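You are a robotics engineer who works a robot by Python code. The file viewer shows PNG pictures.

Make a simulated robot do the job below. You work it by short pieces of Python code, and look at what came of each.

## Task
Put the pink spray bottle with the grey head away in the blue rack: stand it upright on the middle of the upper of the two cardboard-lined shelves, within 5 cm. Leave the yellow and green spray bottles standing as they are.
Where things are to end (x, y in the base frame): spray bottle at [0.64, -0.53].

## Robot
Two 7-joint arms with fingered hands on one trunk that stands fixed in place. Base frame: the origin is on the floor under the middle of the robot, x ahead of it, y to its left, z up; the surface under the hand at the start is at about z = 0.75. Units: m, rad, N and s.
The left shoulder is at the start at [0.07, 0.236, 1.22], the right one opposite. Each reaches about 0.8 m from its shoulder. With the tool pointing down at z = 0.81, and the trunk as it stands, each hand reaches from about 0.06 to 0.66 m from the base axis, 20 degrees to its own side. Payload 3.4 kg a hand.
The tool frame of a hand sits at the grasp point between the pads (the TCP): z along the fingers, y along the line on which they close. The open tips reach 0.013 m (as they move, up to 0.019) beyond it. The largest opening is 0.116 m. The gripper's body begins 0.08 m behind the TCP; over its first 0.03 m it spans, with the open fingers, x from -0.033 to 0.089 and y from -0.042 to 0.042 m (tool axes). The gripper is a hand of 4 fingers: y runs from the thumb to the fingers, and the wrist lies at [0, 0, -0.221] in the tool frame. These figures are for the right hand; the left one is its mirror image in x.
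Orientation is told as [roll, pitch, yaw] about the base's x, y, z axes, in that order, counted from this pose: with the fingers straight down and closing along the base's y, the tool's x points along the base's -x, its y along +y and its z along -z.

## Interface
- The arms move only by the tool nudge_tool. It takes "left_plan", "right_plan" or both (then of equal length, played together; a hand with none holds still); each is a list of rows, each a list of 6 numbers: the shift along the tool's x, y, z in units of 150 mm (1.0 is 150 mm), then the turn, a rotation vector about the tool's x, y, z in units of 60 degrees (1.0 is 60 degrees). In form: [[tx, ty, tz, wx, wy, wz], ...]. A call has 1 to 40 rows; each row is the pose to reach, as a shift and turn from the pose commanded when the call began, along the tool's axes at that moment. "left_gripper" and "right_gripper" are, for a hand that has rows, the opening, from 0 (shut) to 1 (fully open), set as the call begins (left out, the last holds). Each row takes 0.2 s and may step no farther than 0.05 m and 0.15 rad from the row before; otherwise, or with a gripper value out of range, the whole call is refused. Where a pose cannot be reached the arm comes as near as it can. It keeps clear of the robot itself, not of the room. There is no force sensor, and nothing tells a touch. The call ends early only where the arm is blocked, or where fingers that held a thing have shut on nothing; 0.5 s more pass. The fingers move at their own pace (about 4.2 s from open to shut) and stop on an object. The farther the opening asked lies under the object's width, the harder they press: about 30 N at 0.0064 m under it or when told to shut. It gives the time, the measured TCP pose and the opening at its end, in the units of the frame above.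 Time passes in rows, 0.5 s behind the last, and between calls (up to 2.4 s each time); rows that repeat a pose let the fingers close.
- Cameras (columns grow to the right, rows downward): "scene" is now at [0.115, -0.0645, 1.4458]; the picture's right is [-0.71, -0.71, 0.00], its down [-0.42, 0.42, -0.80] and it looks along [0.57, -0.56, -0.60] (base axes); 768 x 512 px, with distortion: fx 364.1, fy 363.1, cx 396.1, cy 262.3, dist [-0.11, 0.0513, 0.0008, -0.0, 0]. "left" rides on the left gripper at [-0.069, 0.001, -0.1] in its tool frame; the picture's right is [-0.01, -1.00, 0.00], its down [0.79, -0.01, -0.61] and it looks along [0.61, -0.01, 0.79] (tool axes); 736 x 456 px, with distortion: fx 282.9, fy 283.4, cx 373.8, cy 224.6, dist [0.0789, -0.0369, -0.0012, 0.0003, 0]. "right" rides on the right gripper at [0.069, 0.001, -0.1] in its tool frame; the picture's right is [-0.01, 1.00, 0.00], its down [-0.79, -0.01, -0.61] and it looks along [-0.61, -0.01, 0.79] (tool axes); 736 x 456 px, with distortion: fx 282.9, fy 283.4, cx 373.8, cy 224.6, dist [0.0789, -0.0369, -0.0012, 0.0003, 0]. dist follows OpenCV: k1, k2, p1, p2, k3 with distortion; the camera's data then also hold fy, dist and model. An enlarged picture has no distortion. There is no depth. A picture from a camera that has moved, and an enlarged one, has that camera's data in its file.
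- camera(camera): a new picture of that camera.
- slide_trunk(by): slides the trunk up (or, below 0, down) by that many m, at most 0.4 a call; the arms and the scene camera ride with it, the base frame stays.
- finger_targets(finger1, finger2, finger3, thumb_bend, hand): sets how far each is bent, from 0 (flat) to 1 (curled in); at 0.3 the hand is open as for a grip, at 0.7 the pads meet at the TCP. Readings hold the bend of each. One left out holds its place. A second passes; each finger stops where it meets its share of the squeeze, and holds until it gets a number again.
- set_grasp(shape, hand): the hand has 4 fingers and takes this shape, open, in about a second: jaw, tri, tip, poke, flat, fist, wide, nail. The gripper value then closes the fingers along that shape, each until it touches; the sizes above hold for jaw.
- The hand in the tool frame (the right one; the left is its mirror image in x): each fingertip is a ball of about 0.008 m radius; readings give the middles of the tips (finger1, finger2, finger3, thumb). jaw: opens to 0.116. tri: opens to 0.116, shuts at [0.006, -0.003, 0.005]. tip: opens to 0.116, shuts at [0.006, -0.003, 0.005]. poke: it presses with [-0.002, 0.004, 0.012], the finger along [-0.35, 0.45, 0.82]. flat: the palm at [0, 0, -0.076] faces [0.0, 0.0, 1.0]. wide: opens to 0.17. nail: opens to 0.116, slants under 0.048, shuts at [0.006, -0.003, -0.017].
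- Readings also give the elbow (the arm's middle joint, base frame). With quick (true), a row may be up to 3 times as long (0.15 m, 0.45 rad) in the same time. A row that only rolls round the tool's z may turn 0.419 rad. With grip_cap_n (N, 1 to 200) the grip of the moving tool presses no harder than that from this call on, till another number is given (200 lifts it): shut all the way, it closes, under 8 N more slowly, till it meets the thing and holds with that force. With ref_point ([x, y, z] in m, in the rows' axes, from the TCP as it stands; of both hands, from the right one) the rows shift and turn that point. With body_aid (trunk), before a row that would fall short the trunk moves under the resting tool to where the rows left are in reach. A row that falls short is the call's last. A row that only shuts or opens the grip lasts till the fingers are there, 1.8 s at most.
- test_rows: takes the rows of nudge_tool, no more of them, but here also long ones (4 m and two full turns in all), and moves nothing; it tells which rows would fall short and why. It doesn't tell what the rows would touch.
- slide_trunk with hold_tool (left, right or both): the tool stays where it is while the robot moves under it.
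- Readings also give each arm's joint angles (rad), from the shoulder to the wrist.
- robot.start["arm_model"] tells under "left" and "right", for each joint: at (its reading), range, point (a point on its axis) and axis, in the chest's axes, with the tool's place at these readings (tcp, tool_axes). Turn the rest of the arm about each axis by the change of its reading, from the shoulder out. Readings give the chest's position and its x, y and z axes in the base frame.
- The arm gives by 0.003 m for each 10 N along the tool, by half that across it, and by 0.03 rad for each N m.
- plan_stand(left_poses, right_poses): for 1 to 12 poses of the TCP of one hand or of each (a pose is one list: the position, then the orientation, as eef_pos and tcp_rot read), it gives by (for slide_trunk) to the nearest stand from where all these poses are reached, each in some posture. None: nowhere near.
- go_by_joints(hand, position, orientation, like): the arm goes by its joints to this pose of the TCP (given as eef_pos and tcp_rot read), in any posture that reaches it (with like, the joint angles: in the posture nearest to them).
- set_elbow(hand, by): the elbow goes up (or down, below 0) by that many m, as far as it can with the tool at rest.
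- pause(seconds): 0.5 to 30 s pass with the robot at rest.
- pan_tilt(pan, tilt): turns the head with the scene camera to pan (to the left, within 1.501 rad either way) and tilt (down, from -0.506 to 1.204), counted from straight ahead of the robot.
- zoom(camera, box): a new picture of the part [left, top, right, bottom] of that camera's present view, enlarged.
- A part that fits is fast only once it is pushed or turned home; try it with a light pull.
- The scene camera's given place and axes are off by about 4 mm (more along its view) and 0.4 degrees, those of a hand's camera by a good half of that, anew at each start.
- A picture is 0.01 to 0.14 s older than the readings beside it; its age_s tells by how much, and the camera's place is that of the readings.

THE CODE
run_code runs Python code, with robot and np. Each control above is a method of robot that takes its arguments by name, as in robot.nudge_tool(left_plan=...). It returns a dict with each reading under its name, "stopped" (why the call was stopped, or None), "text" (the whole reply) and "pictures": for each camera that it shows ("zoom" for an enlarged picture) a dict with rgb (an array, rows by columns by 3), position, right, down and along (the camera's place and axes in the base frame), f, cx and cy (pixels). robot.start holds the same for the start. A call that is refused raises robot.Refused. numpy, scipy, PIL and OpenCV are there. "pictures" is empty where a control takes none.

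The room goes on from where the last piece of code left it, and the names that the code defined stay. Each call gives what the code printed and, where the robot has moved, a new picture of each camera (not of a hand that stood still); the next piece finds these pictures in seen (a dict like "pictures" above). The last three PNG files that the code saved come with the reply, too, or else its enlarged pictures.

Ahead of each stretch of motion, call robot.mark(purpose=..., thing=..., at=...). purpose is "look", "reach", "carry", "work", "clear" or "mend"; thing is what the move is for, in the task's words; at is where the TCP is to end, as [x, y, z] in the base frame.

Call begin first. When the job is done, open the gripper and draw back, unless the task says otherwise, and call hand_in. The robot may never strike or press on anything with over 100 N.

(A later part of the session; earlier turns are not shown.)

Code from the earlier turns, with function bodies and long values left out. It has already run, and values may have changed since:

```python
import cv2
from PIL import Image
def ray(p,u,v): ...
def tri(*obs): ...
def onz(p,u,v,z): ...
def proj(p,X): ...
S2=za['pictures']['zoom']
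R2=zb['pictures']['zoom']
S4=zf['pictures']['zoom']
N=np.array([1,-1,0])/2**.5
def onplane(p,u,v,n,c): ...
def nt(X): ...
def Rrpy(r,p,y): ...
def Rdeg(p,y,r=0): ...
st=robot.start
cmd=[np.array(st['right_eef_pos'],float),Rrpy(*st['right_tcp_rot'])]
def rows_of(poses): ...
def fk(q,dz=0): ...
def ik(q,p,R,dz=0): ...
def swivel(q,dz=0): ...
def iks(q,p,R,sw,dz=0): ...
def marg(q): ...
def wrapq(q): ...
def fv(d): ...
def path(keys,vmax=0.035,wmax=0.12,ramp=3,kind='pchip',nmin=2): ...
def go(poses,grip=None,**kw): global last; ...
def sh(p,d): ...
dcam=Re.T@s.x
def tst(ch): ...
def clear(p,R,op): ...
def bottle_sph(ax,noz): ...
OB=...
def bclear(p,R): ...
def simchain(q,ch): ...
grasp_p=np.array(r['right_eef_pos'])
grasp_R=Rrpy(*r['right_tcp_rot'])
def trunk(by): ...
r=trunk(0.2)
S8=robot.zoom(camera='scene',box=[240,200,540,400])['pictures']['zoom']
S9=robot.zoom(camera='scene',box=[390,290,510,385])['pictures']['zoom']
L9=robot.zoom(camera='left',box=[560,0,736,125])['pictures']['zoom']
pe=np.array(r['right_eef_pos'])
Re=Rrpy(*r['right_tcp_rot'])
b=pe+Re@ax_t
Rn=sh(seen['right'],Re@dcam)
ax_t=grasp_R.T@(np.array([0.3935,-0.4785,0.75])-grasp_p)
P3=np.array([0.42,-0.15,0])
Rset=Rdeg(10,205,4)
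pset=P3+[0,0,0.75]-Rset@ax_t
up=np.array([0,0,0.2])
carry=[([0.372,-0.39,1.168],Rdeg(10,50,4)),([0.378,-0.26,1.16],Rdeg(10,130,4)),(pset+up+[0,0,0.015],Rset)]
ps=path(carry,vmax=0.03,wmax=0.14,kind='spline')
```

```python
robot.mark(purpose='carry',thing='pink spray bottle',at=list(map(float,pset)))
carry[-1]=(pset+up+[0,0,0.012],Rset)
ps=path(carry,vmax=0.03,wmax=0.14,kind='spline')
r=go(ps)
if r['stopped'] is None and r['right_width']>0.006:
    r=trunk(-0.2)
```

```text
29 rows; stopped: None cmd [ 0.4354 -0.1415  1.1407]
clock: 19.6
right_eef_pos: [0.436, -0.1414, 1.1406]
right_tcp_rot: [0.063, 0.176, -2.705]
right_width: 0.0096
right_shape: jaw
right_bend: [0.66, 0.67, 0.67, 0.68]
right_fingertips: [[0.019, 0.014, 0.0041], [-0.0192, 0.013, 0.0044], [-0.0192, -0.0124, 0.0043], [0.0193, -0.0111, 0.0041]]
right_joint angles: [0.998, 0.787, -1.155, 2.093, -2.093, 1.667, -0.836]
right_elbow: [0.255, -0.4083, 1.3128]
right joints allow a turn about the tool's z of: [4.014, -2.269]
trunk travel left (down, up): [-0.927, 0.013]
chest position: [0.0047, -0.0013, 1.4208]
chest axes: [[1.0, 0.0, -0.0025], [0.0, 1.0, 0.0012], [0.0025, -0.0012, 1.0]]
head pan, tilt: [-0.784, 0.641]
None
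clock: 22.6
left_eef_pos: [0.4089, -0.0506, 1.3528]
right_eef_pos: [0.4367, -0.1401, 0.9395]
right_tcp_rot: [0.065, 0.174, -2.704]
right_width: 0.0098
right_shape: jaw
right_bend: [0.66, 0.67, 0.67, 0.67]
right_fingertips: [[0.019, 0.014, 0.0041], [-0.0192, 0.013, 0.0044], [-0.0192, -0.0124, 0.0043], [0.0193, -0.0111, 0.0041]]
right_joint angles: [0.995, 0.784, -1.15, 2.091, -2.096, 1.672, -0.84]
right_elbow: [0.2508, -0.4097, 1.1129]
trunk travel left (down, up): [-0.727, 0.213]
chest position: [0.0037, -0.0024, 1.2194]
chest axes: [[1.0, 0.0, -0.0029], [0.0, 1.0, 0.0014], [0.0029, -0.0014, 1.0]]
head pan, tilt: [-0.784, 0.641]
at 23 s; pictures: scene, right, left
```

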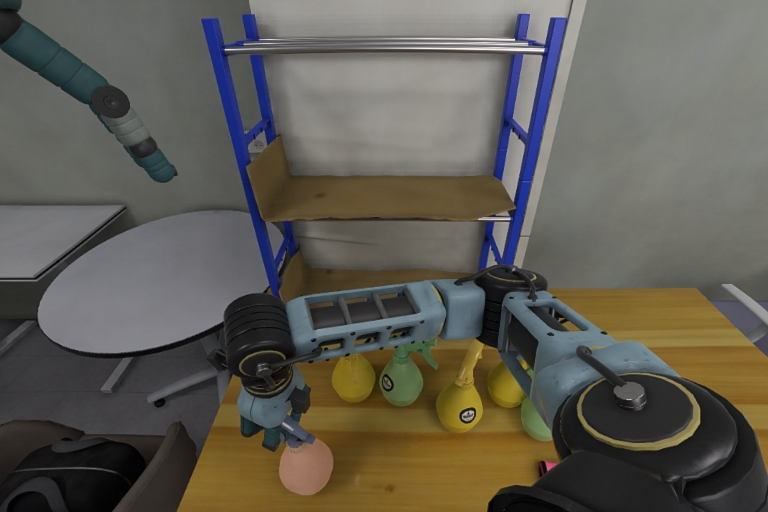

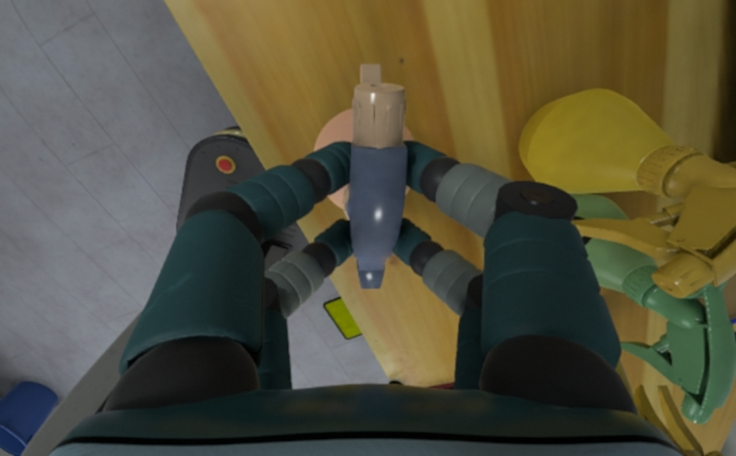

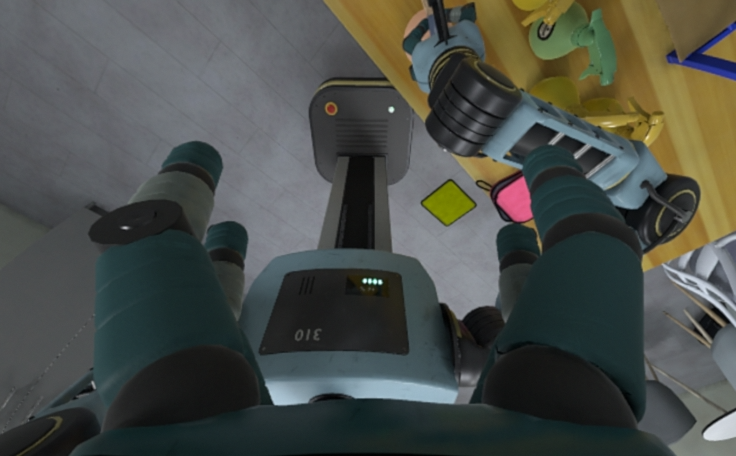

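```python
def hand_pts(op=0.116):
    o=[]
    for x in np.linspace(-0.033,0.033,7):
        for y in np.linspace(-0.042,0.042,7):
            for z in (-0.076,-0.1,-0.123): o.append([x,y,z,0.0])
    for x,z in [(0.045,-0.112),(0.058,-0.105),(0.069,-0.098),(0.08,-0.1),(0.089,-0.11),(0.096,-0.122),(0.08,-0.14)]:
        for y in (-0.016,0,0.016): o.append([x,y,z,0.002])
    for z,rr in [(-0.15,0.035),(-0.19,0.035),(-0.221,0.045)]: o.append([0,0,z,rr])
    d=(0.116-op)/2
    for sx in (-0.019,0.019):
        for sy in (-1,1):
            J=np.array([[sx,sy*0.028,-0.082,0.011],[sx,sy*(0.056-0.18*d),-0.046,0.012],[sx,sy*(0.066-d),0.005,0.008]])
            for a,b in ((J[0],J[1]),(J[1],J[2])):
                for t in np.linspace(0,1,6):o.append(a+(b-a)*t)
    return np.array(o)
def hclear(p,R,SP,op=0.116):
    H=hand_pts(op);X=H[:,:3]@R.T+p
    D=np.linalg.norm(X[:,None]-SP[None,:,:3],axis=2)-H[:,3][:,None]-SP[:,3][None]
    return round(float(D.min()),3),round(float((X[:,2]-H[:,3]).min()),3)
pe=np.array(r['right_eef_pos']);Re=Rrpy(*r['right_tcp_rot'])
B=pe+Re@ax_t;print(B);B[2]=0.75
BS=bottle_sph(B[:2],B[:2]+fv(25)[:2]);BS[0,2]+=0.007
def key(fw,h,pi,ya,ro=0): return (B+fw*fv(ya-180)+[0,0,h],Rdeg(pi,ya,ro))
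arc=[key(0.004,0.163,28,211,2),key(-0.014,0.118,50,219,0.5),key(-0.014,0.072,62,224),key(0,0.05,65,225)]
sv=list(cmd);cmd[0]=pset.copy();aps=path(arc,vmax=0.014,wmax=0.085,kind='spline');cmd[0],cmd[1]=sv
print(len(aps))
for i,(p,R) in enumerate(aps):
    op=min(0.116,0.01+0.0276*(1.6+0.2*i));print(i,p.round(3),round(op,3),hclear(p,R,BS,op),hclear(p,R,OB,op)[0])
print(tst([(pset,Rset)]+aps+[([0.47,-0.2,1.0],Rdeg(65,205)),([0.53,-0.38,1.17],Rdeg(65,180)),([0.64,-0.53,1.149],Rdeg(65,168))]))
simchain(np.array(r['right_joint angles']),[(pset,Rset)]+arc)
```

```text
[ 0.42084075 -0.14787246  0.76083399]
17
0 [ 0.435 -0.142  0.928] 0.054 (0.009, 0.909) 0.089
1 [ 0.433 -0.142  0.926] 0.06 (0.013, 0.907) 0.087
2 [ 0.431 -0.143  0.923] 0.065 (0.015, 0.903) 0.083
3 [ 0.428 -0.144  0.919] 0.071 (0.017, 0.898) 0.08
4 [ 0.425 -0.145  0.915] 0.076 (0.02, 0.892) 0.077
5 [ 0.422 -0.147  0.909] 0.082 (0.023, 0.885) 0.074
6 [ 0.419 -0.149  0.902] 0.087 (0.024, 0.877) 0.072
7 [ 0.416 -0.151  0.893] 0.093 (0.026, 0.868) 0.072
8 [ 0.413 -0.154  0.883] 0.098 (0.025, 0.857) 0.066
9 [ 0.41  -0.156  0.871] 0.104 (0.018, 0.845) 0.061
10 [ 0.409 -0.158  0.858] 0.109 (0.018, 0.831) 0.057
11 [ 0.408 -0.159  0.844] 0.115 (0.02, 0.817) 0.057
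12 [ 0.409 -0.159  0.83 ] 0.116 (0.017, 0.803) 0.059
13 [ 0.412 -0.156  0.817] 0.116 (0.014, 0.79) 0.056
14 [ 0.417 -0.152  0.807] 0.116 (0.012, 0.78) 0.057
15 [ 0.42  -0.149  0.802] 0.116 (0.011, 0.774) 0.06
16 [ 0.421 -0.148  0.8  ] 0.116 (0.011, 0.773) 0.061
every row is in reach
[ 0.435 -0.142  0.929] [ 0.97  0.78 -1.17  2.07 -2.12  1.64 -0.85] err 0.0 marg 0.34 sw -20.0 elbow [ 0.25 -0.41  1.11]
[ 0.424 -0.146  0.913] [ 0.79  1.06 -1.17  2.31 -2.37  1.22 -0.88] err 0.0 marg 0.21 sw -15.0 elbow [ 0.19 -0.46  1.12]
[ 0.41  -0.157  0.868] [ 0.16  1.25 -0.91  2.27 -2.86  0.49 -0.88] err 0.0 marg 0.0 sw -6.0 elbow [ 0.1  -0.49  1.12]
[ 0.411 -0.158  0.822] [-0.14  1.09 -0.71  2.   -2.86  0.06 -1.15] err 0.0 marg 0.0 sw -8.0 elbow [ 0.07 -0.47  1.07]
[ 0.421 -0.148  0.8  ] [-0.06  1.   -0.81  1.86 -2.86 -0.05 -1.2 ] err 0.0 marg 0.0 sw -10.0 elbow [ 0.08 -0.46  1.05]
at 23 s; pictures: scene
```

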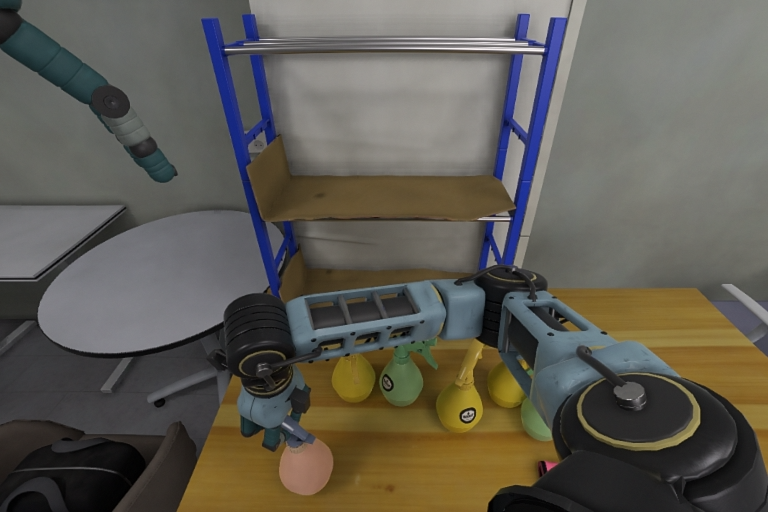

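```python
r=go([(pset+[0,0,0.007],Rset),(pset+[0,0,0.0025],Rset),(pset+[0,0,0.0],Rset)])
robot.mark(purpose='reach',thing='pink spray bottle',at=list(map(float,B+[0,0,0.05])))
r=go([(pset,Rset)],1.0)
S10=robot.zoom(camera='scene',box=[215,370,385,510])['pictures']['zoom']
```

```text
3 rows; stopped: None cmd [ 0.4354 -0.1415  0.9287]
clock: 23.6
right_eef_pos: [0.4359, -0.1401, 0.929]
right_tcp_rot: [0.068, 0.174, -2.703]
right_width: 0.0098
right_shape: jaw
right_bend: [0.66, 0.67, 0.67, 0.67]
right_fingertips: [[0.019, 0.014, 0.0041], [-0.0192, 0.013, 0.0044], [-0.0192, -0.0124, 0.0043], [0.0193, -0.0111, 0.0041]]
right_joint angles: [0.976, 0.782, -1.169, 2.079, -2.122, 1.646, -0.841]
right_elbow: [0.2541, -0.411, 1.1091]
right joints allow a turn about the tool's z of: [4.189, -2.269]
trunk travel left (down, up): [-0.727, 0.213]
chest position: [0.0034, -0.002, 1.2197]
chest axes: [[1.0, 0.0, -0.0026], [0.0, 1.0, 0.0011], [0.0026, -0.0011, 1.0]]
head pan, tilt: [-0.784, 0.641]
1 rows; stopped: None cmd [ 0.4354 -0.1415  0.9287]
clock: 25.1
right_eef_pos: [0.4358, -0.14, 0.929]
right_tcp_rot: [0.068, 0.174, -2.703]
right_width: 0.1157
right_shape: jaw
right_bend: [0.3, 0.3, 0.3, 0.28]
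right_fingertips: [[0.0187, 0.0655, 0.0049], [-0.0187, 0.0666, 0.005], [-0.0188, -0.0666, 0.0051], [0.0192, -0.0664, 0.0052]]
right_joint angles: [0.976, 0.782, -1.169, 2.079, -2.122, 1.646, -0.841]
right_elbow: [0.2541, -0.411, 1.1091]
right joints allow a turn about the tool's z of: [4.189, -2.269]
trunk travel left (down, up): [-0.727, 0.213]
chest position: [0.0033, -0.002, 1.2197]
chest axes: [[1.0, 0.0, -0.0026], [0.0, 1.0, 0.0011], [0.0026, -0.0011, 1.0]]
head pan, tilt: [-0.784, 0.641]
at 25 s; pictures: scene, right, 069_zoom.png
```

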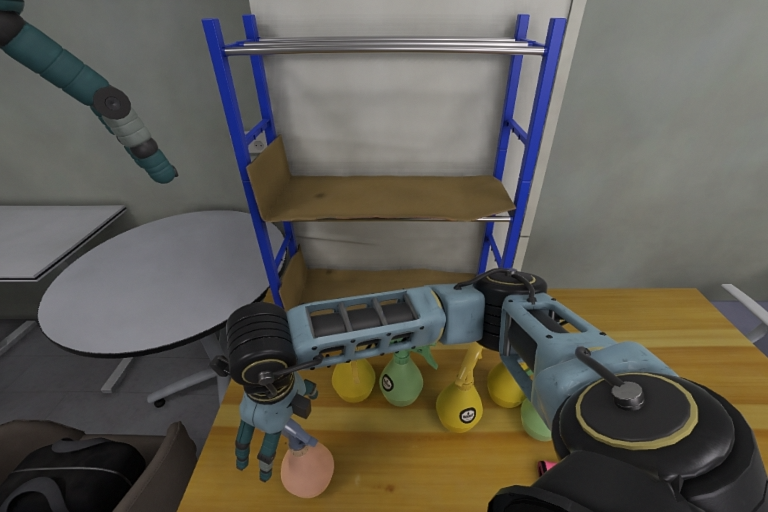

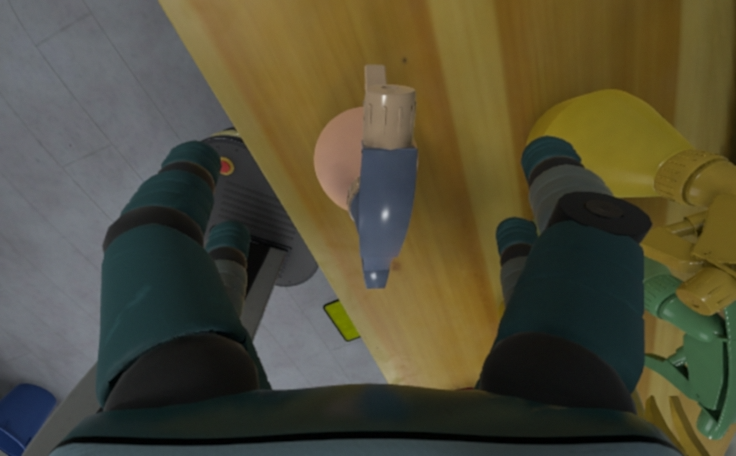

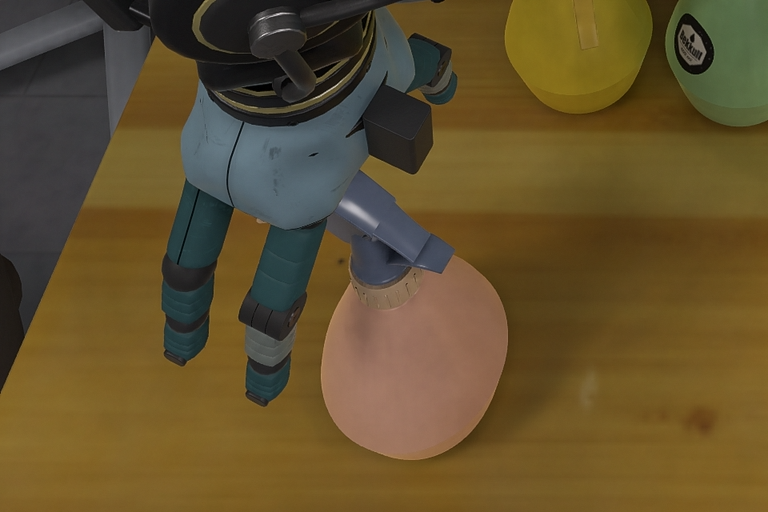

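```python
pe=np.array(r['right_eef_pos']);Re=Rrpy(*r['right_tcp_rot'])
R10=sh(robot.zoom(camera='right',box=[260,50,490,300])['pictures']['zoom'],Re@dcam)
S10=robot.zoom(camera='scene',box=[215,370,385,510])['pictures']['zoom']
B=pe+Re@ax_t;B[2]=0.75;print(B)
def overlay(p,b,nm,Rb=np.eye(3)):
    im=p['rgb'].copy()
    for h,rad in [(0,0.033),(0.047,0.046),(0.125,0.016)]:
        C=np.array([b+Rb@[rad*np.cos(a),rad*np.sin(a),h] for a in np.linspace(0,6.28,40)])
        for u,v in proj(p,C): cv2.circle(im,(int(u),int(v)),1,(0,255,0),-1)
    Image.fromarray(im).save(nm+'.png')
overlay(S10,B,'a');overlay(R10,B,'b')
arc=[key(0.002,0.163,28,212,2),key(-0.019,0.118,49,221,0.5),key(-0.018,0.072,62,225),key(0,0.05,65,226)]
aps=path(arc,vmax=0.013,wmax=0.075,kind='spline');print(len(aps),[hclear(p,R,BS)[0] for p,R in aps])
print(tst(aps+[([0.47,-0.2,1.0],Rdeg(65,205)),([0.53,-0.38,1.17],Rdeg(65,180)),([0.64,-0.53,1.149],Rdeg(65,168))]))
```

```text
[ 0.42016855 -0.14825808  0.75      ]
19 [0.037, 0.037, 0.036, 0.035, 0.035, 0.035, 0.033, 0.031, 0.029, 0.026, 0.021, 0.02, 0.024, 0.021, 0.017, 0.014, 0.012, 0.011, 0.011]
every row is in reach
at 25 s; pictures: scene, a.png, b.png
```

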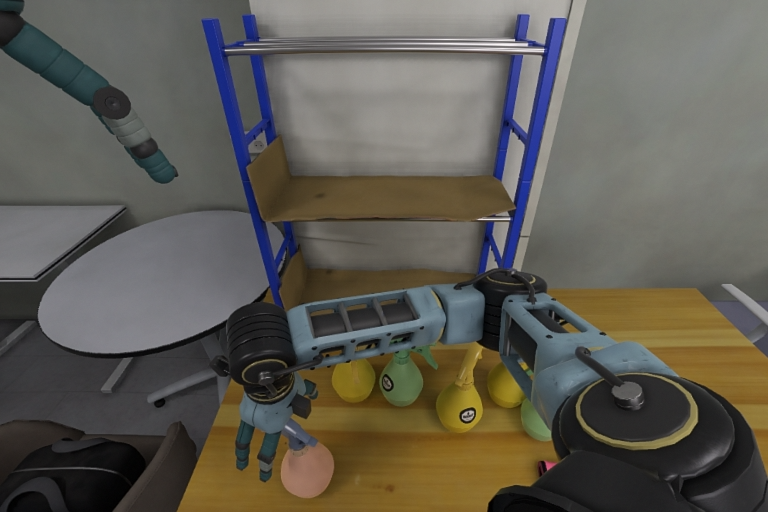

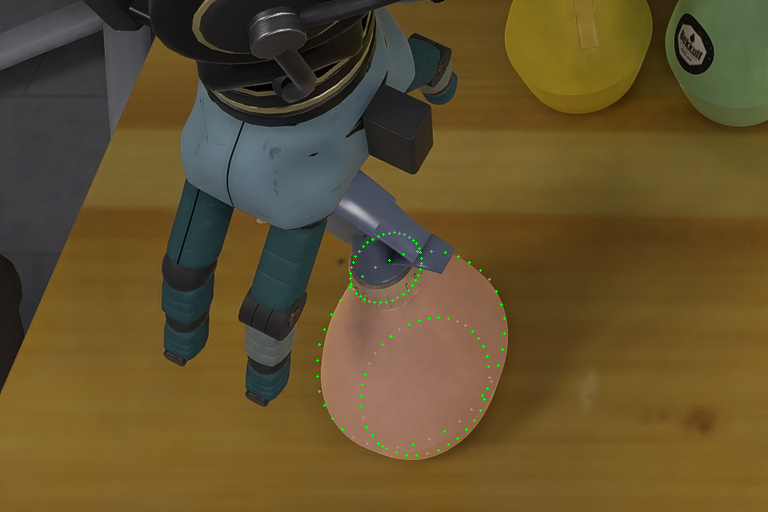

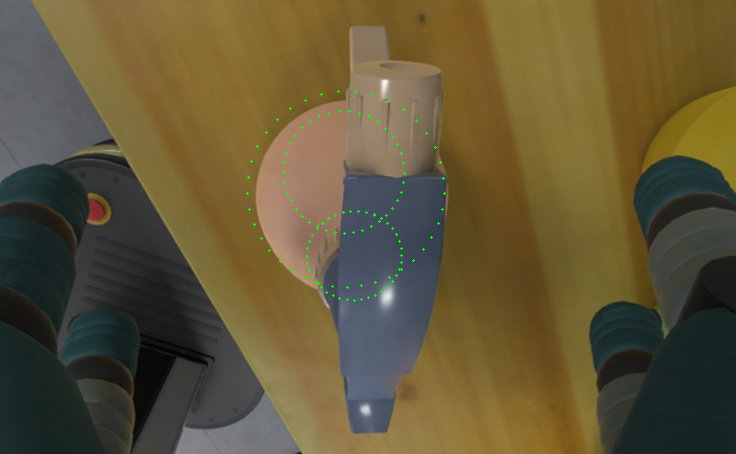

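```python
B=B+[-0.0005,-0.002,0]
arc=[key(0.002,0.163,28,212,2),key(-0.019,0.118,49,221,0.5),key(-0.018,0.072,62,225),key(-0.001,0.05,65,226)]
aps=path(arc,vmax=0.013,wmax=0.075,kind='spline')
robot.mark(purpose='reach',thing='pink spray bottle',at=list(map(float,aps[-1][0])))
r=go(aps)
S11=robot.zoom(camera='scene',box=[230,380,420,512])['pictures']['zoom']
L11=robot.zoom(camera='left',box=[360,0,540,120])['pictures']['zoom']
```

```text
19 rows; stopped: None cmd [ 0.419 -0.151  0.8  ]
clock: 29.5
right_eef_pos: [0.4192, -0.15, 0.7995]
right_tcp_rot: [0.0, 1.134, -2.341]
right_width: 0.1155
right_shape: jaw
right_bend: [0.3, 0.3, 0.3, 0.28]
right_fingertips: [[0.0187, 0.0655, 0.0049], [-0.0187, 0.0666, 0.005], [-0.0188, -0.0666, 0.0051], [0.0192, -0.0664, 0.0052]]
right_joint angles: [-0.021, 1.035, -0.857, 1.864, -2.616, -0.075, -1.428]
right_elbow: [0.0844, -0.4618, 1.0609]
right joints allow a turn about the tool's z of: [5.061, -1.745]
trunk travel left (down, up): [-0.727, 0.213]
chest position: [0.0029, -0.0024, 1.2191]
chest axes: [[1.0, 0.0, -0.002], [0.0, 1.0, 0.0015], [0.002, -0.0015, 1.0]]
head pan, tilt: [-0.784, 0.641]
at 29 s; pictures: scene, right, 076_zoom.png, 077_zoom.png
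```

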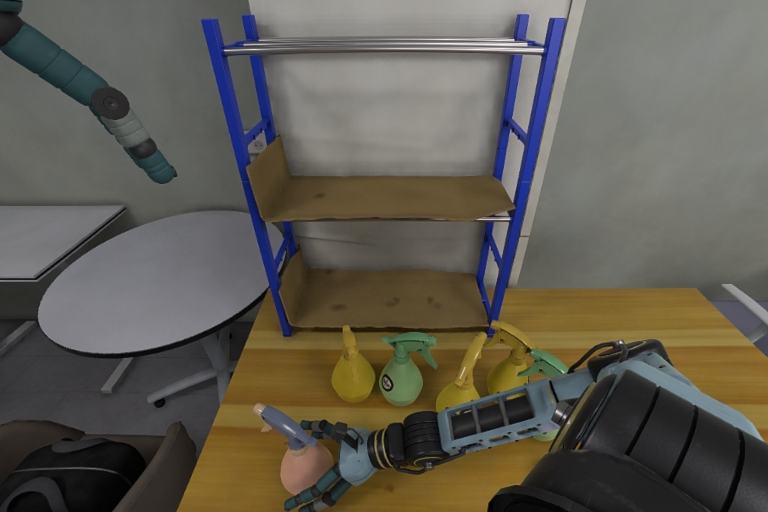

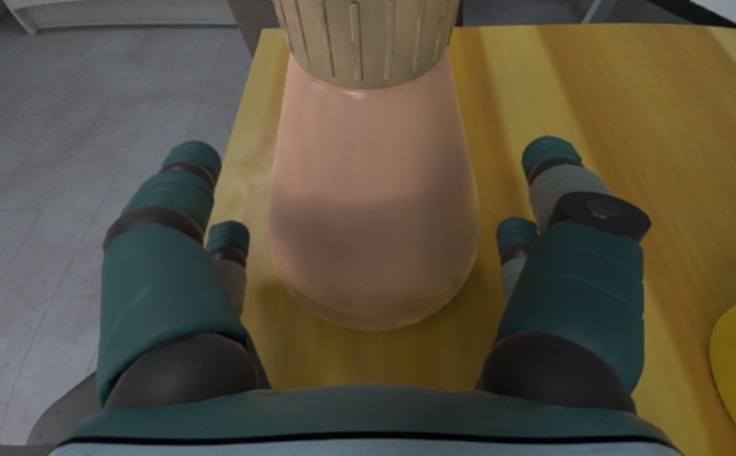

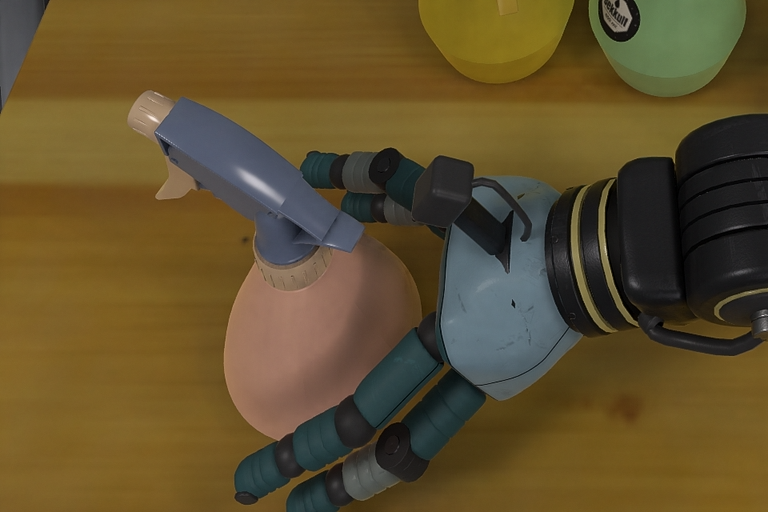

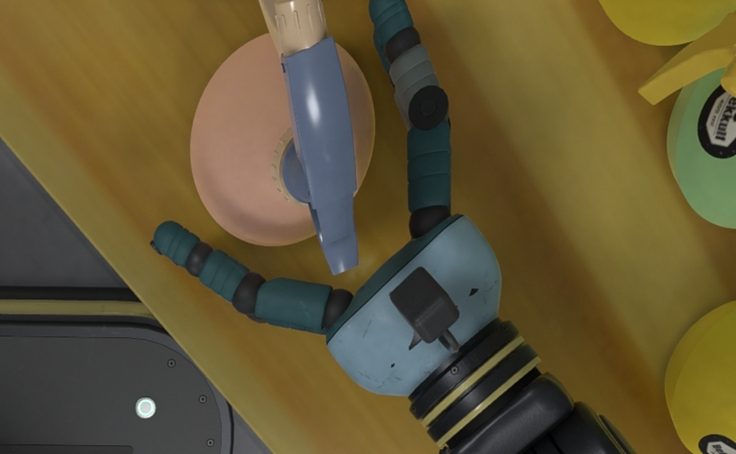

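```python
r=go([(cmd[0],cmd[1])],0.0,grip_cap_n=20)
S11=robot.zoom(camera='scene',box=[230,380,420,512])['pictures']['zoom']
g2p=np.array(r['right_eef_pos']);g2R=Rrpy(*r['right_tcp_rot']);ref2=r['pictures'].get('right')
c2=[([0.424,-0.153,0.87],Rdeg(65,224)),([0.47,-0.205,1.04],Rdeg(65,205)),([0.525,-0.345,1.16],Rdeg(65,183)),([0.585,-0.455,1.172],Rdeg(65,171)),([0.639,-0.53,1.163],Rdeg(65,165))]
ps=path(c2,vmax=0.028,wmax=0.08,kind='spline')
print(len(ps),tst(ps))
BS=bottle_sph(B[:2],B[:2]+fv(25)[:2]);PKt=(BS[:,:3]-g2p)@g2R
for p,R in ps: print(p.round(3),'n',round(p@N,3),bclear(p,R)[0],hclear(p,R,OB,0.09))
simchain(np.array(r['right_joint angles']),c2)
```

```text
1 rows; stopped: None cmd [ 0.419 -0.151  0.8  ]
clock: 32.9
right_eef_pos: [0.4191, -0.15, 0.7999]
right_tcp_rot: [0.0, 1.132, -2.341]
right_width: 0.0709
right_shape: jaw
right_bend: [0.48, 0.42, 0.42, 0.48]
right_fingertips: [[0.0185, 0.0397, 0.0048], [-0.0192, 0.0476, 0.0054], [-0.0189, -0.0486, 0.0055], [0.0189, -0.0397, 0.0042]]
right_joint angles: [-0.019, 1.037, -0.857, 1.866, -2.616, -0.072, -1.426]
right_elbow: [0.0844, -0.4618, 1.0609]
right joints allow a turn about the tool's z of: [5.061, -1.745]
trunk travel left (down, up): [-0.727, 0.213]
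chest position: [0.0026, -0.0022, 1.2191]
chest axes: [[1.0, 0.0, -0.0017], [0.0, 1.0, 0.0014], [0.0017, -0.0014, 1.0]]
head pan, tilt: [-0.784, 0.641]
27 every row is in reach
[ 0.419 -0.151  0.806] n 0.403 0.103 (0.054, 0.779)
[ 0.42  -0.151  0.822] n 0.404 0.103 (0.054, 0.795)
[ 0.422 -0.152  0.847] n 0.405 0.097 (0.058, 0.82)
[ 0.425 -0.153  0.875] n 0.409 0.09 (0.053, 0.847)
[ 0.429 -0.156  0.902] n 0.414 0.087 (0.055, 0.874)
[ 0.435 -0.161  0.928] n 0.422 0.085 (0.048, 0.901)
[ 0.442 -0.168  0.954] n 0.431 0.076 (0.043, 0.927)
[ 0.45  -0.176  0.98 ] n 0.443 0.071 (0.047, 0.952)
[ 0.458 -0.186  1.004] n 0.455 0.069 (0.057, 0.977)
[ 0.466 -0.198  1.028] n 0.469 0.072 (0.07, 1.001)
[ 0.474 -0.212  1.051] n 0.485 0.078 (0.086, 1.023)
[ 0.481 -0.228  1.072] n 0.501 0.088 (0.103, 1.045)
[ 0.487 -0.246  1.093] n 0.518 0.099 (0.12, 1.065)
[ 0.494 -0.265  1.111] n 0.537 0.113 (0.138, 1.084)
[ 0.502 -0.286  1.128] n 0.557 0.128 (0.158, 1.101)
[ 0.51  -0.308  1.143] n 0.578 0.142 (0.175, 1.115)
[ 0.519 -0.331  1.154] n 0.601 0.156 (0.185, 1.127)
[ 0.53  -0.355  1.163] n 0.626 0.17 (0.194, 1.136)
[ 0.541 -0.38   1.169] n 0.651 0.183 (0.203, 1.142)
[ 0.554 -0.404  1.172] n 0.678 0.195 (0.213, 1.145)
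[ 0.568 -0.428  1.173] n 0.704 0.208 (0.222, 1.146)
[ 0.583 -0.452  1.172] n 0.731 0.22 (0.232, 1.145)
[ 0.598 -0.474  1.17 ] n 0.758 0.231 (0.242, 1.143)
[ 0.614 -0.497  1.168] n 0.786 0.243 (0.252, 1.14)
[ 0.628 -0.515  1.165] n 0.808 0.255 (0.26, 1.138)
[ 0.636 -0.526  1.164] n 0.822 0.263 (0.265, 1.136)
[ 0.639 -0.53   1.163] n 0.827 0.265 (0.267, 1.136)
[ 0.424 -0.153  0.87 ] [-0.18  1.12 -0.59  2.11 -2.58  0.1  -1.38] err 0.0 marg 0.25 sw -10.0 elbow [ 0.07 -0.48  1.09]
[ 0.47  -0.205  1.04 ] [-0.36  1.1   0.09  2.49 -2.56  0.69 -1.04] err 0.0 marg 0.02 sw -22.0 elbow [ 0.05 -0.48  1.1 ]
[ 0.525 -0.345  1.16 ] [-0.22  1.26  0.46  2.32 -2.28  0.98 -0.91] err 0.0 marg 0.02 sw -20.0 elbow [ 0.08 -0.5   1.15]
[ 0.585 -0.455  1.172] [-0.14  1.56  0.28  1.95 -2.25  0.78 -0.76] err 0.0 marg 0.22 sw -5.0 elbow [ 0.1  -0.51  1.22]
[ 0.639 -0.53   1.163] [-0.49  1.94  0.33  1.58 -2.15  0.45 -0.54] err 0.0 marg 0.59 sw 21.0 elbow [ 0.14 -0.49  1.3 ]
at 33 s; pictures: scene, right, 080_zoom.png
```

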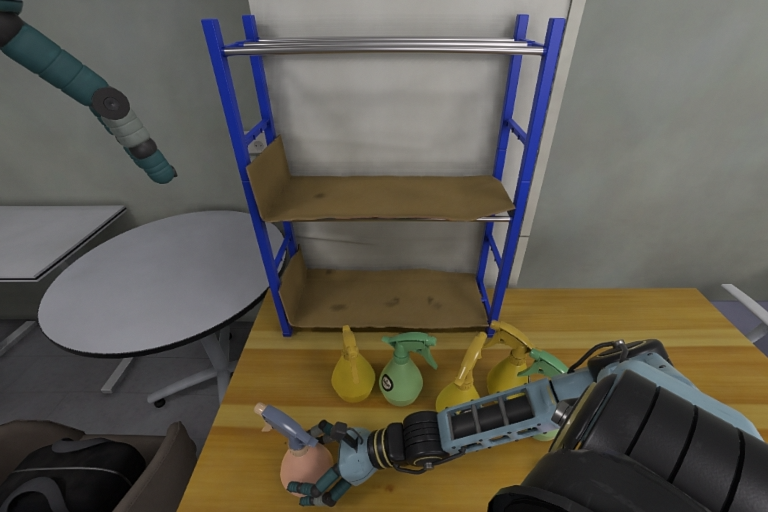

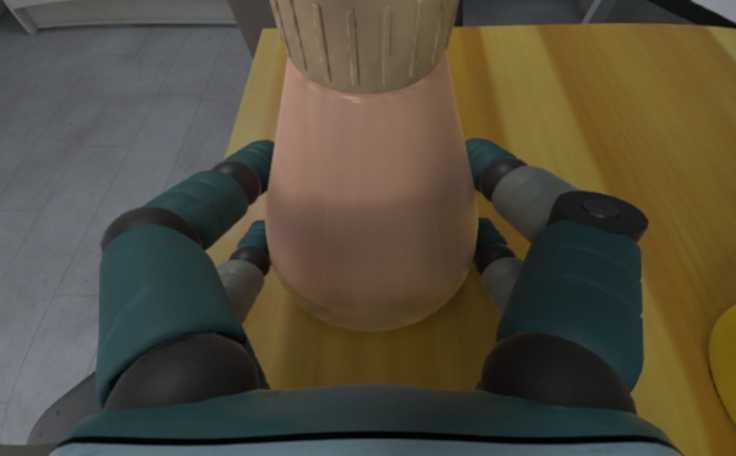

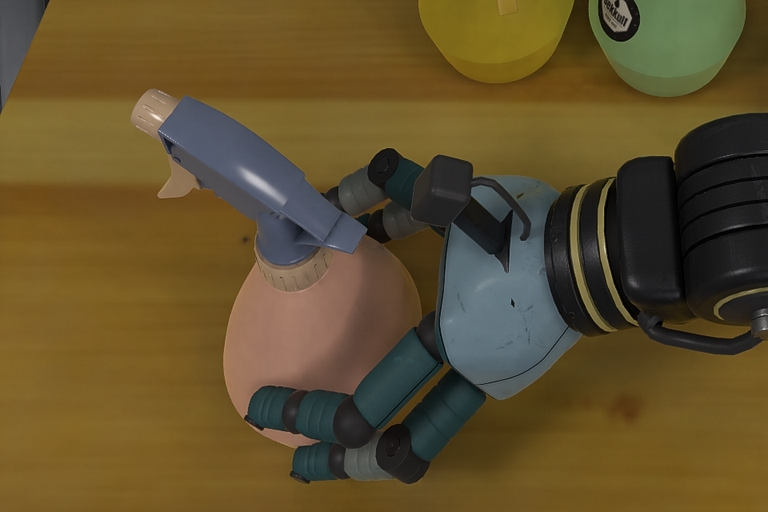

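```python
robot.mark(purpose='carry',thing='pink spray bottle',at=[0.639,-0.53,1.149])
r=go(ps[:3])
S11=robot.zoom(camera='scene',box=[230,360,420,500])['pictures']['zoom']
```

```text
3 rows; stopped: None cmd [ 0.4216 -0.1517  0.8471]
clock: 34.1
right_eef_pos: [0.4212, -0.1517, 0.8467]
right_tcp_rot: [-0.004, 1.129, -2.357]
right_width: 0.0709
right_shape: jaw
right_bend: [0.48, 0.42, 0.42, 0.48]
right_fingertips: [[0.0185, 0.0397, 0.0048], [-0.0192, 0.0476, 0.0054], [-0.0189, -0.0486, 0.0055], [0.0189, -0.0397, 0.0042]]
right_joint angles: [-0.108, 1.112, -0.703, 2.035, -2.576, 0.038, -1.412]
right_elbow: [0.0749, -0.4734, 1.0813]
right joints allow a turn about the tool's z of: [5.76, -1.745]
trunk travel left (down, up): [-0.727, 0.213]
chest position: [0.0029, -0.0024, 1.219]
chest axes: [[1.0, 0.0, -0.0019], [0.0, 1.0, 0.0015], [0.0019, -0.0015, 1.0]]
head pan, tilt: [-0.784, 0.641]
at 34 s; pictures: scene, right, 084_zoom.png
```

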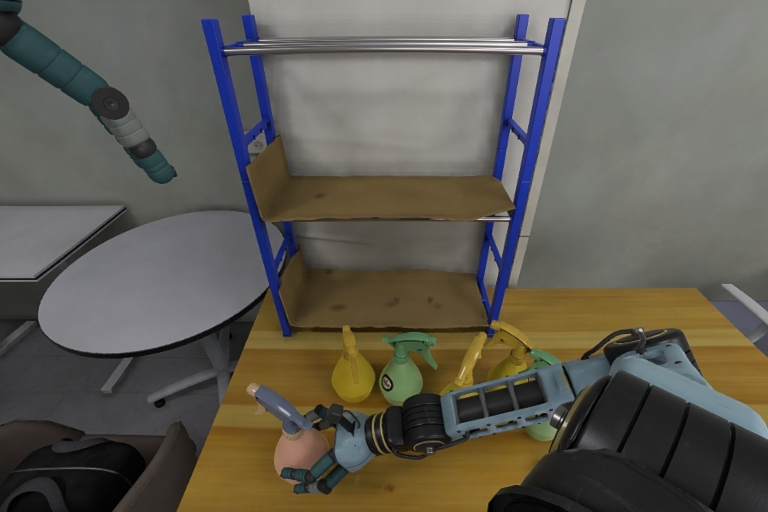

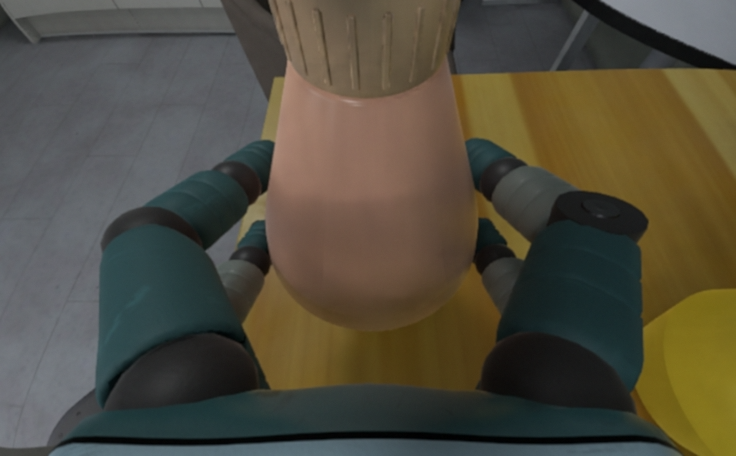

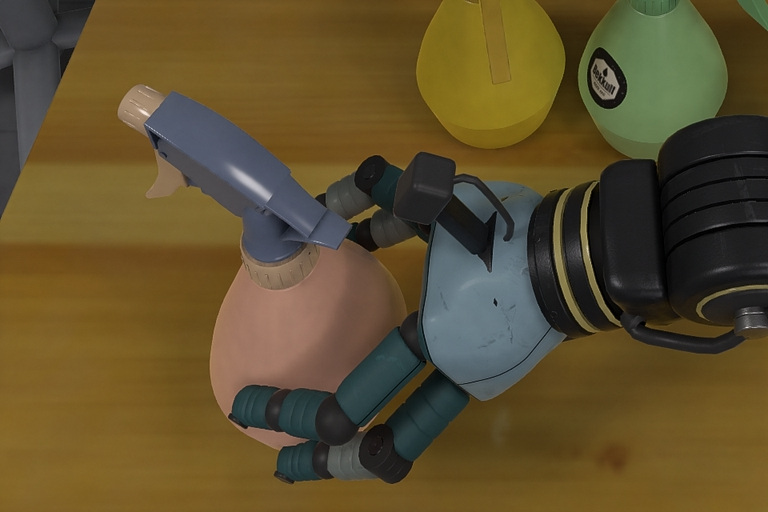

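```python
c2=[([0.436,-0.161,0.93],Rdeg(65,219)),([0.475,-0.205,1.04],Rdeg(65,205)),([0.525,-0.345,1.16],Rdeg(65,183)),([0.585,-0.455,1.173],Rdeg(65,171)),([0.639,-0.53,1.165],Rdeg(65,165))]
ps=path(c2,vmax=0.027,wmax=0.08,kind='spline')
t=tst(ps);print(t)
if t.startswith('every'):
    r=go(ps)
    S12=robot.zoom(camera='scene',box=[290,80,490,235])['pictures']['zoom']
```

```text
every row is in reach
26 rows; stopped: None cmd [ 0.639 -0.53   1.165]
clock: 40.6
right_eef_pos: [0.6401, -0.5294, 1.1643]
right_tcp_rot: [-0.003, 1.134, 2.875]
right_width: 0.0708
right_shape: jaw
right_bend: [0.48, 0.42, 0.42, 0.48]
right_fingertips: [[0.0185, 0.0397, 0.0048], [-0.0192, 0.0476, 0.0054], [-0.0189, -0.0486, 0.0055], [0.0189, -0.0397, 0.0042]]
right_joint angles: [0.635, 1.166, -0.243, 1.597, -2.36, 0.934, -1.121]
right_elbow: [0.1604, -0.484, 1.1466]
right joints allow a turn about the tool's z of: [4.712, -2.094]
trunk travel left (down, up): [-0.727, 0.213]
chest position: [0.004, -0.0019, 1.2195]
chest axes: [[1.0, 0.0, -0.0026], [0.0, 1.0, 0.0021], [0.0026, -0.0021, 1.0]]
head pan, tilt: [-0.784, 0.641]
at 41 s; pictures: scene, right, 088_zoom.png
```

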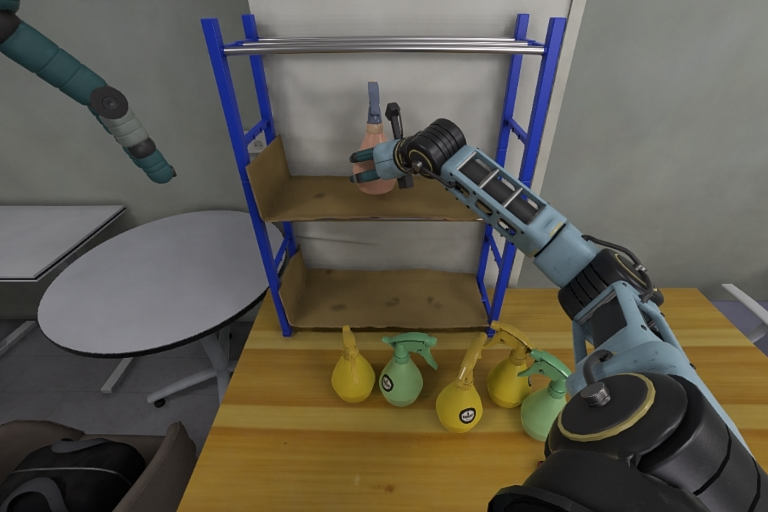

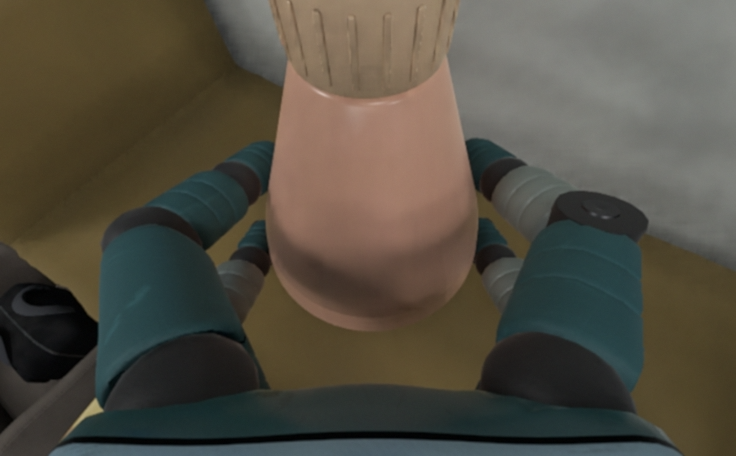

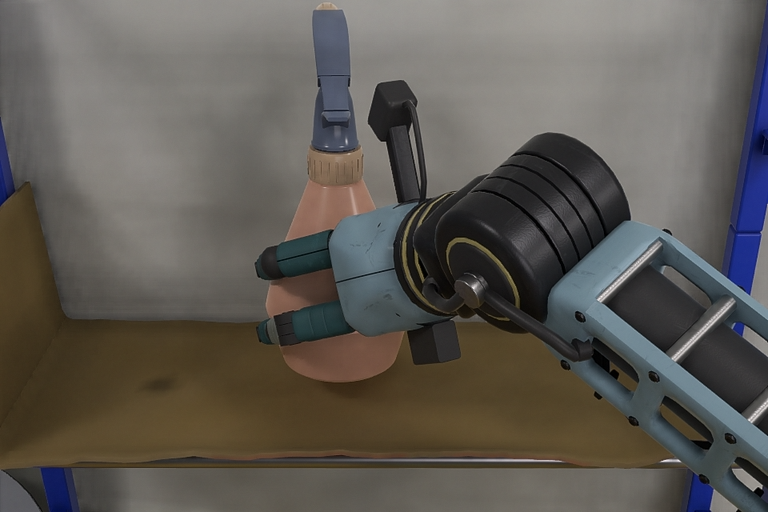

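```python
before=robot.zoom(camera='right',box=[250,0,490,150])['pictures']['zoom']['rgb']
Rp=cmd[1];pp=np.array([0.6385,-0.53,1.148])
r=go([(pp+[0,0,dz],Rp) for dz in (0.012,0.007,0.0035,0.0012,0)])
after=robot.zoom(camera='right',box=[250,0,490,150])['pictures']['zoom']['rgb']
def shift(a,b):
    ga=cv2.cvtColor(a,cv2.COLOR_RGB2GRAY);gb=cv2.cvtColor(b,cv2.COLOR_RGB2GRAY)
    m=cv2.matchTemplate(gb,ga[30:310,170:560],cv2.TM_CCOEFF_NORMED);_,v,_,l=cv2.minMaxLoc(m);return l[0]-170,l[1]-30,v
print(shift(before,after))
S13=robot.zoom(camera='scene',box=[320,140,440,225])['pictures']['zoom']
```

```text
5 rows; stopped: None cmd [ 0.6385 -0.53    1.148 ]
clock: 42.2
right_eef_pos: [0.638, -0.5297, 1.1479]
right_tcp_rot: [-0.003, 1.134, 2.875]
right_width: 0.0708
right_shape: jaw
right_bend: [0.48, 0.42, 0.42, 0.48]
right_fingertips: [[0.0185, 0.0397, 0.0048], [-0.0192, 0.0476, 0.0054], [-0.0189, -0.0486, 0.0055], [0.0189, -0.0397, 0.0042]]
right_joint angles: [0.574, 1.178, -0.232, 1.611, -2.374, 0.89, -1.091]
right_elbow: [0.1538, -0.4861, 1.1381]
right joints allow a turn about the tool's z of: [4.712, -2.094]
trunk travel left (down, up): [-0.727, 0.213]
chest position: [0.004, -0.002, 1.2195]
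chest axes: [[1.0, 0.0, -0.0025], [0.0, 1.0, 0.0021], [0.0025, -0.0021, 1.0]]
head pan, tilt: [-0.784, 0.641]
(0, -1, 0.9832750558853149)
at 42 s; pictures: scene, right, 090_zoom.png, 092_zoom.png, 093_zoom.png
```

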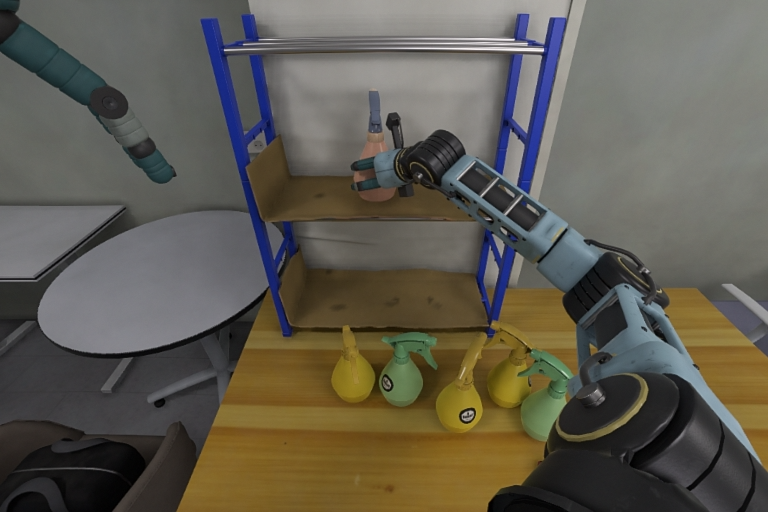

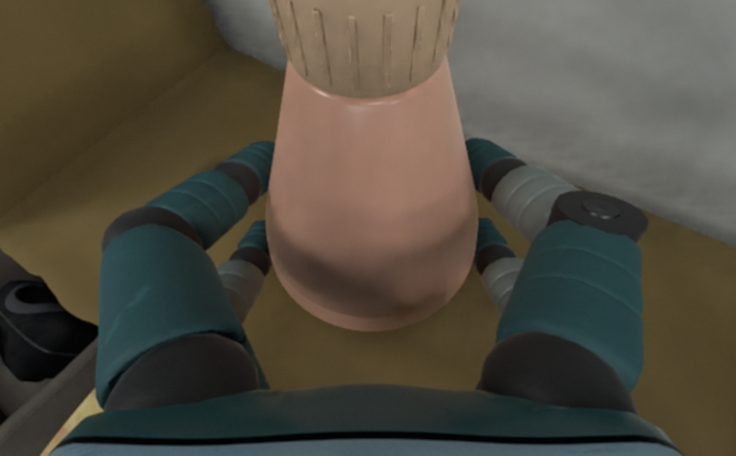

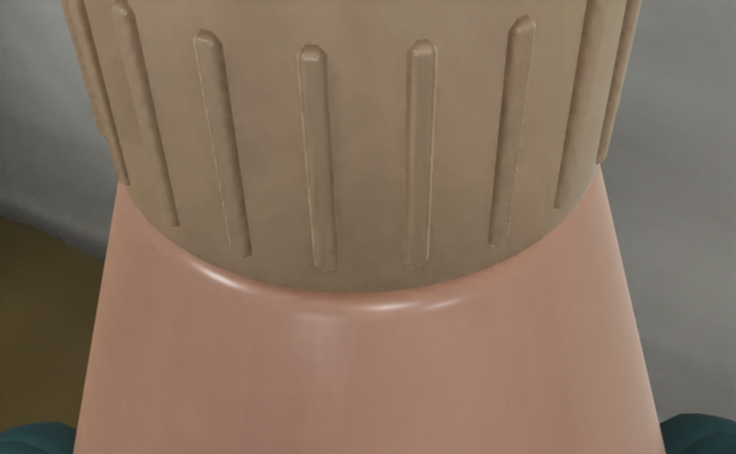

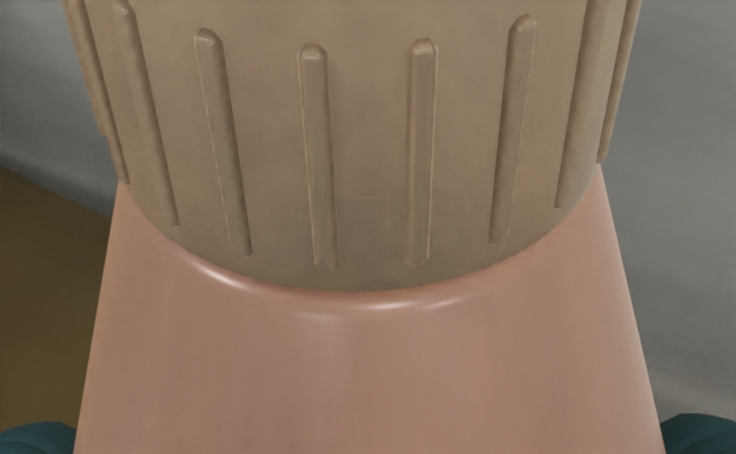

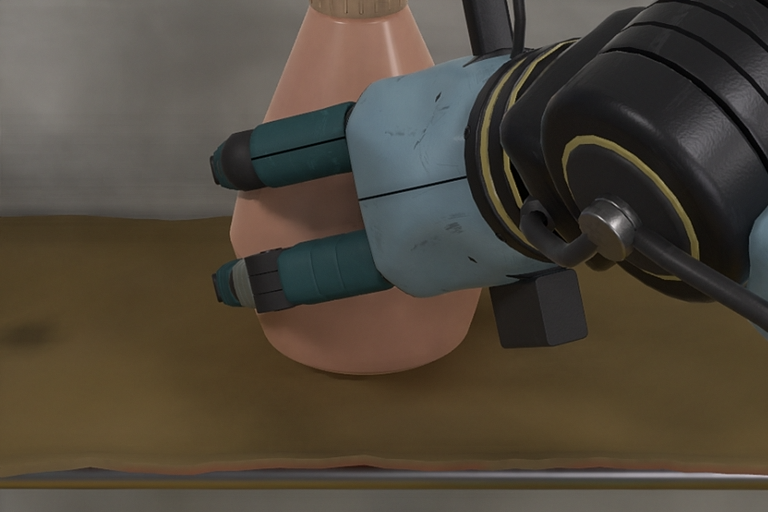

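```python
pe=np.array(r['right_eef_pos']);Re=Rrpy(*r['right_tcp_rot'])
for nm,Rn in (('corr',sh(seen['right'],Re@dcam)),('raw',seen['right'])):
    o,d1=ray(S4,200,226);_,d2=ray(S4,600,227);n_=np.cross(d1,d2)
    print(nm,'back',[nt(onplane(Rn,u,v,n_,n_@o)) for u,v in [(655,214),(730,243),(270,66)]])
    o,d1=ray(S4,150,330);_,d2=ray(S4,400,326);n_=np.cross(d1,d2)
    print(nm,'front',[nt(onplane(Rn,u,v,n_,n_@o)) for u,v in [(5,247),(90,318)]])
print('base',pe+Re@(g2R.T@(B-g2p)))
```

```text
corr back [(0.9184, -0.0516, 1.1054), (0.9194, -0.0887, 1.1049), (0.9163, 0.2198, 1.1068)]
corr front [(0.7235, 0.2561, 1.0999), (0.7242, 0.1776, 1.101)]
raw back [(0.9254, -0.0514, 1.1023), (0.9265, -0.0897, 1.1018), (0.9232, 0.2285, 1.1038)]
raw front [(0.7251, 0.2629, 1.0988), (0.7258, 0.1831, 1.1)]
base [ 0.63816298 -0.53028729  1.09799982]
at 42 s; pictures: none, as the robot has not moved
```

```python
pend=np.array([0.485,-0.44,1.17])
robot.mark(purpose='clear',thing='pink spray bottle',at=list(map(float,pend)))
r=go([(pp,Rp)],1.0)
after2=robot.zoom(camera='right',box=[250,0,490,150])['pictures']['zoom']['rgb'];print(shift(after,after2))
S13=robot.zoom(camera='scene',box=[290,80,490,235])['pictures']['zoom']
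B2=pe+Re@(g2R.T@(B-g2p))
BS2=bottle_sph(B2[:2],B2[:2]+fv(-36)[:2]);BS2[:,2]+=0.348
ret=[(pp-0.07*fv(-15)+[0,0,0.008],Rp),(pend,Rdeg(65,168))]
ps=path(ret,vmax=0.022,kind='spline');print(tst(ps),[hclear(p,R,BS2) for p,R in ps])
H=hand_pts();print('max n at end',((H[:,:3]@ps[-1][1].T+ps[-1][0])@N).max())
```

```text
1 rows; stopped: None cmd [ 0.6385 -0.53    1.148 ]
clock: 43.6
right_eef_pos: [0.6379, -0.5296, 1.1482]
right_tcp_rot: [-0.003, 1.134, 2.875]
right_width: 0.1156
right_shape: jaw
right_bend: [0.3, 0.3, 0.3, 0.29]
right_fingertips: [[0.0192, 0.0662, 0.0046], [-0.0193, 0.0656, 0.0045], [-0.0187, -0.0658, 0.0059], [0.0193, -0.0656, 0.0048]]
right_joint angles: [0.574, 1.178, -0.232, 1.609, -2.374, 0.892, -1.091]
right_elbow: [0.1538, -0.4861, 1.1381]
right joints allow a turn about the tool's z of: [4.712, -2.094]
trunk travel left (down, up): [-0.727, 0.213]
chest position: [0.0039, -0.0019, 1.2195]
chest axes: [[1.0, 0.0, -0.0024], [0.0, 1.0, 0.002], [0.0024, -0.002, 1.0]]
head pan, tilt: [-0.784, 0.641]
(-5, 16, 0.7408719062805176)
every row is in reach [(0.012, 1.121), (0.014, 1.122), (0.019, 1.124), (0.028, 1.127), (0.041, 1.129), (0.052, 1.132), (0.063, 1.134), (0.075, 1.137), (0.088, 1.139), (0.1, 1.141), (0.107, 1.142), (0.109, 1.143)]
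max n at end 0.7005547296953505
at 44 s; pictures: scene, right, 096_zoom.png, 097_zoom.png
```

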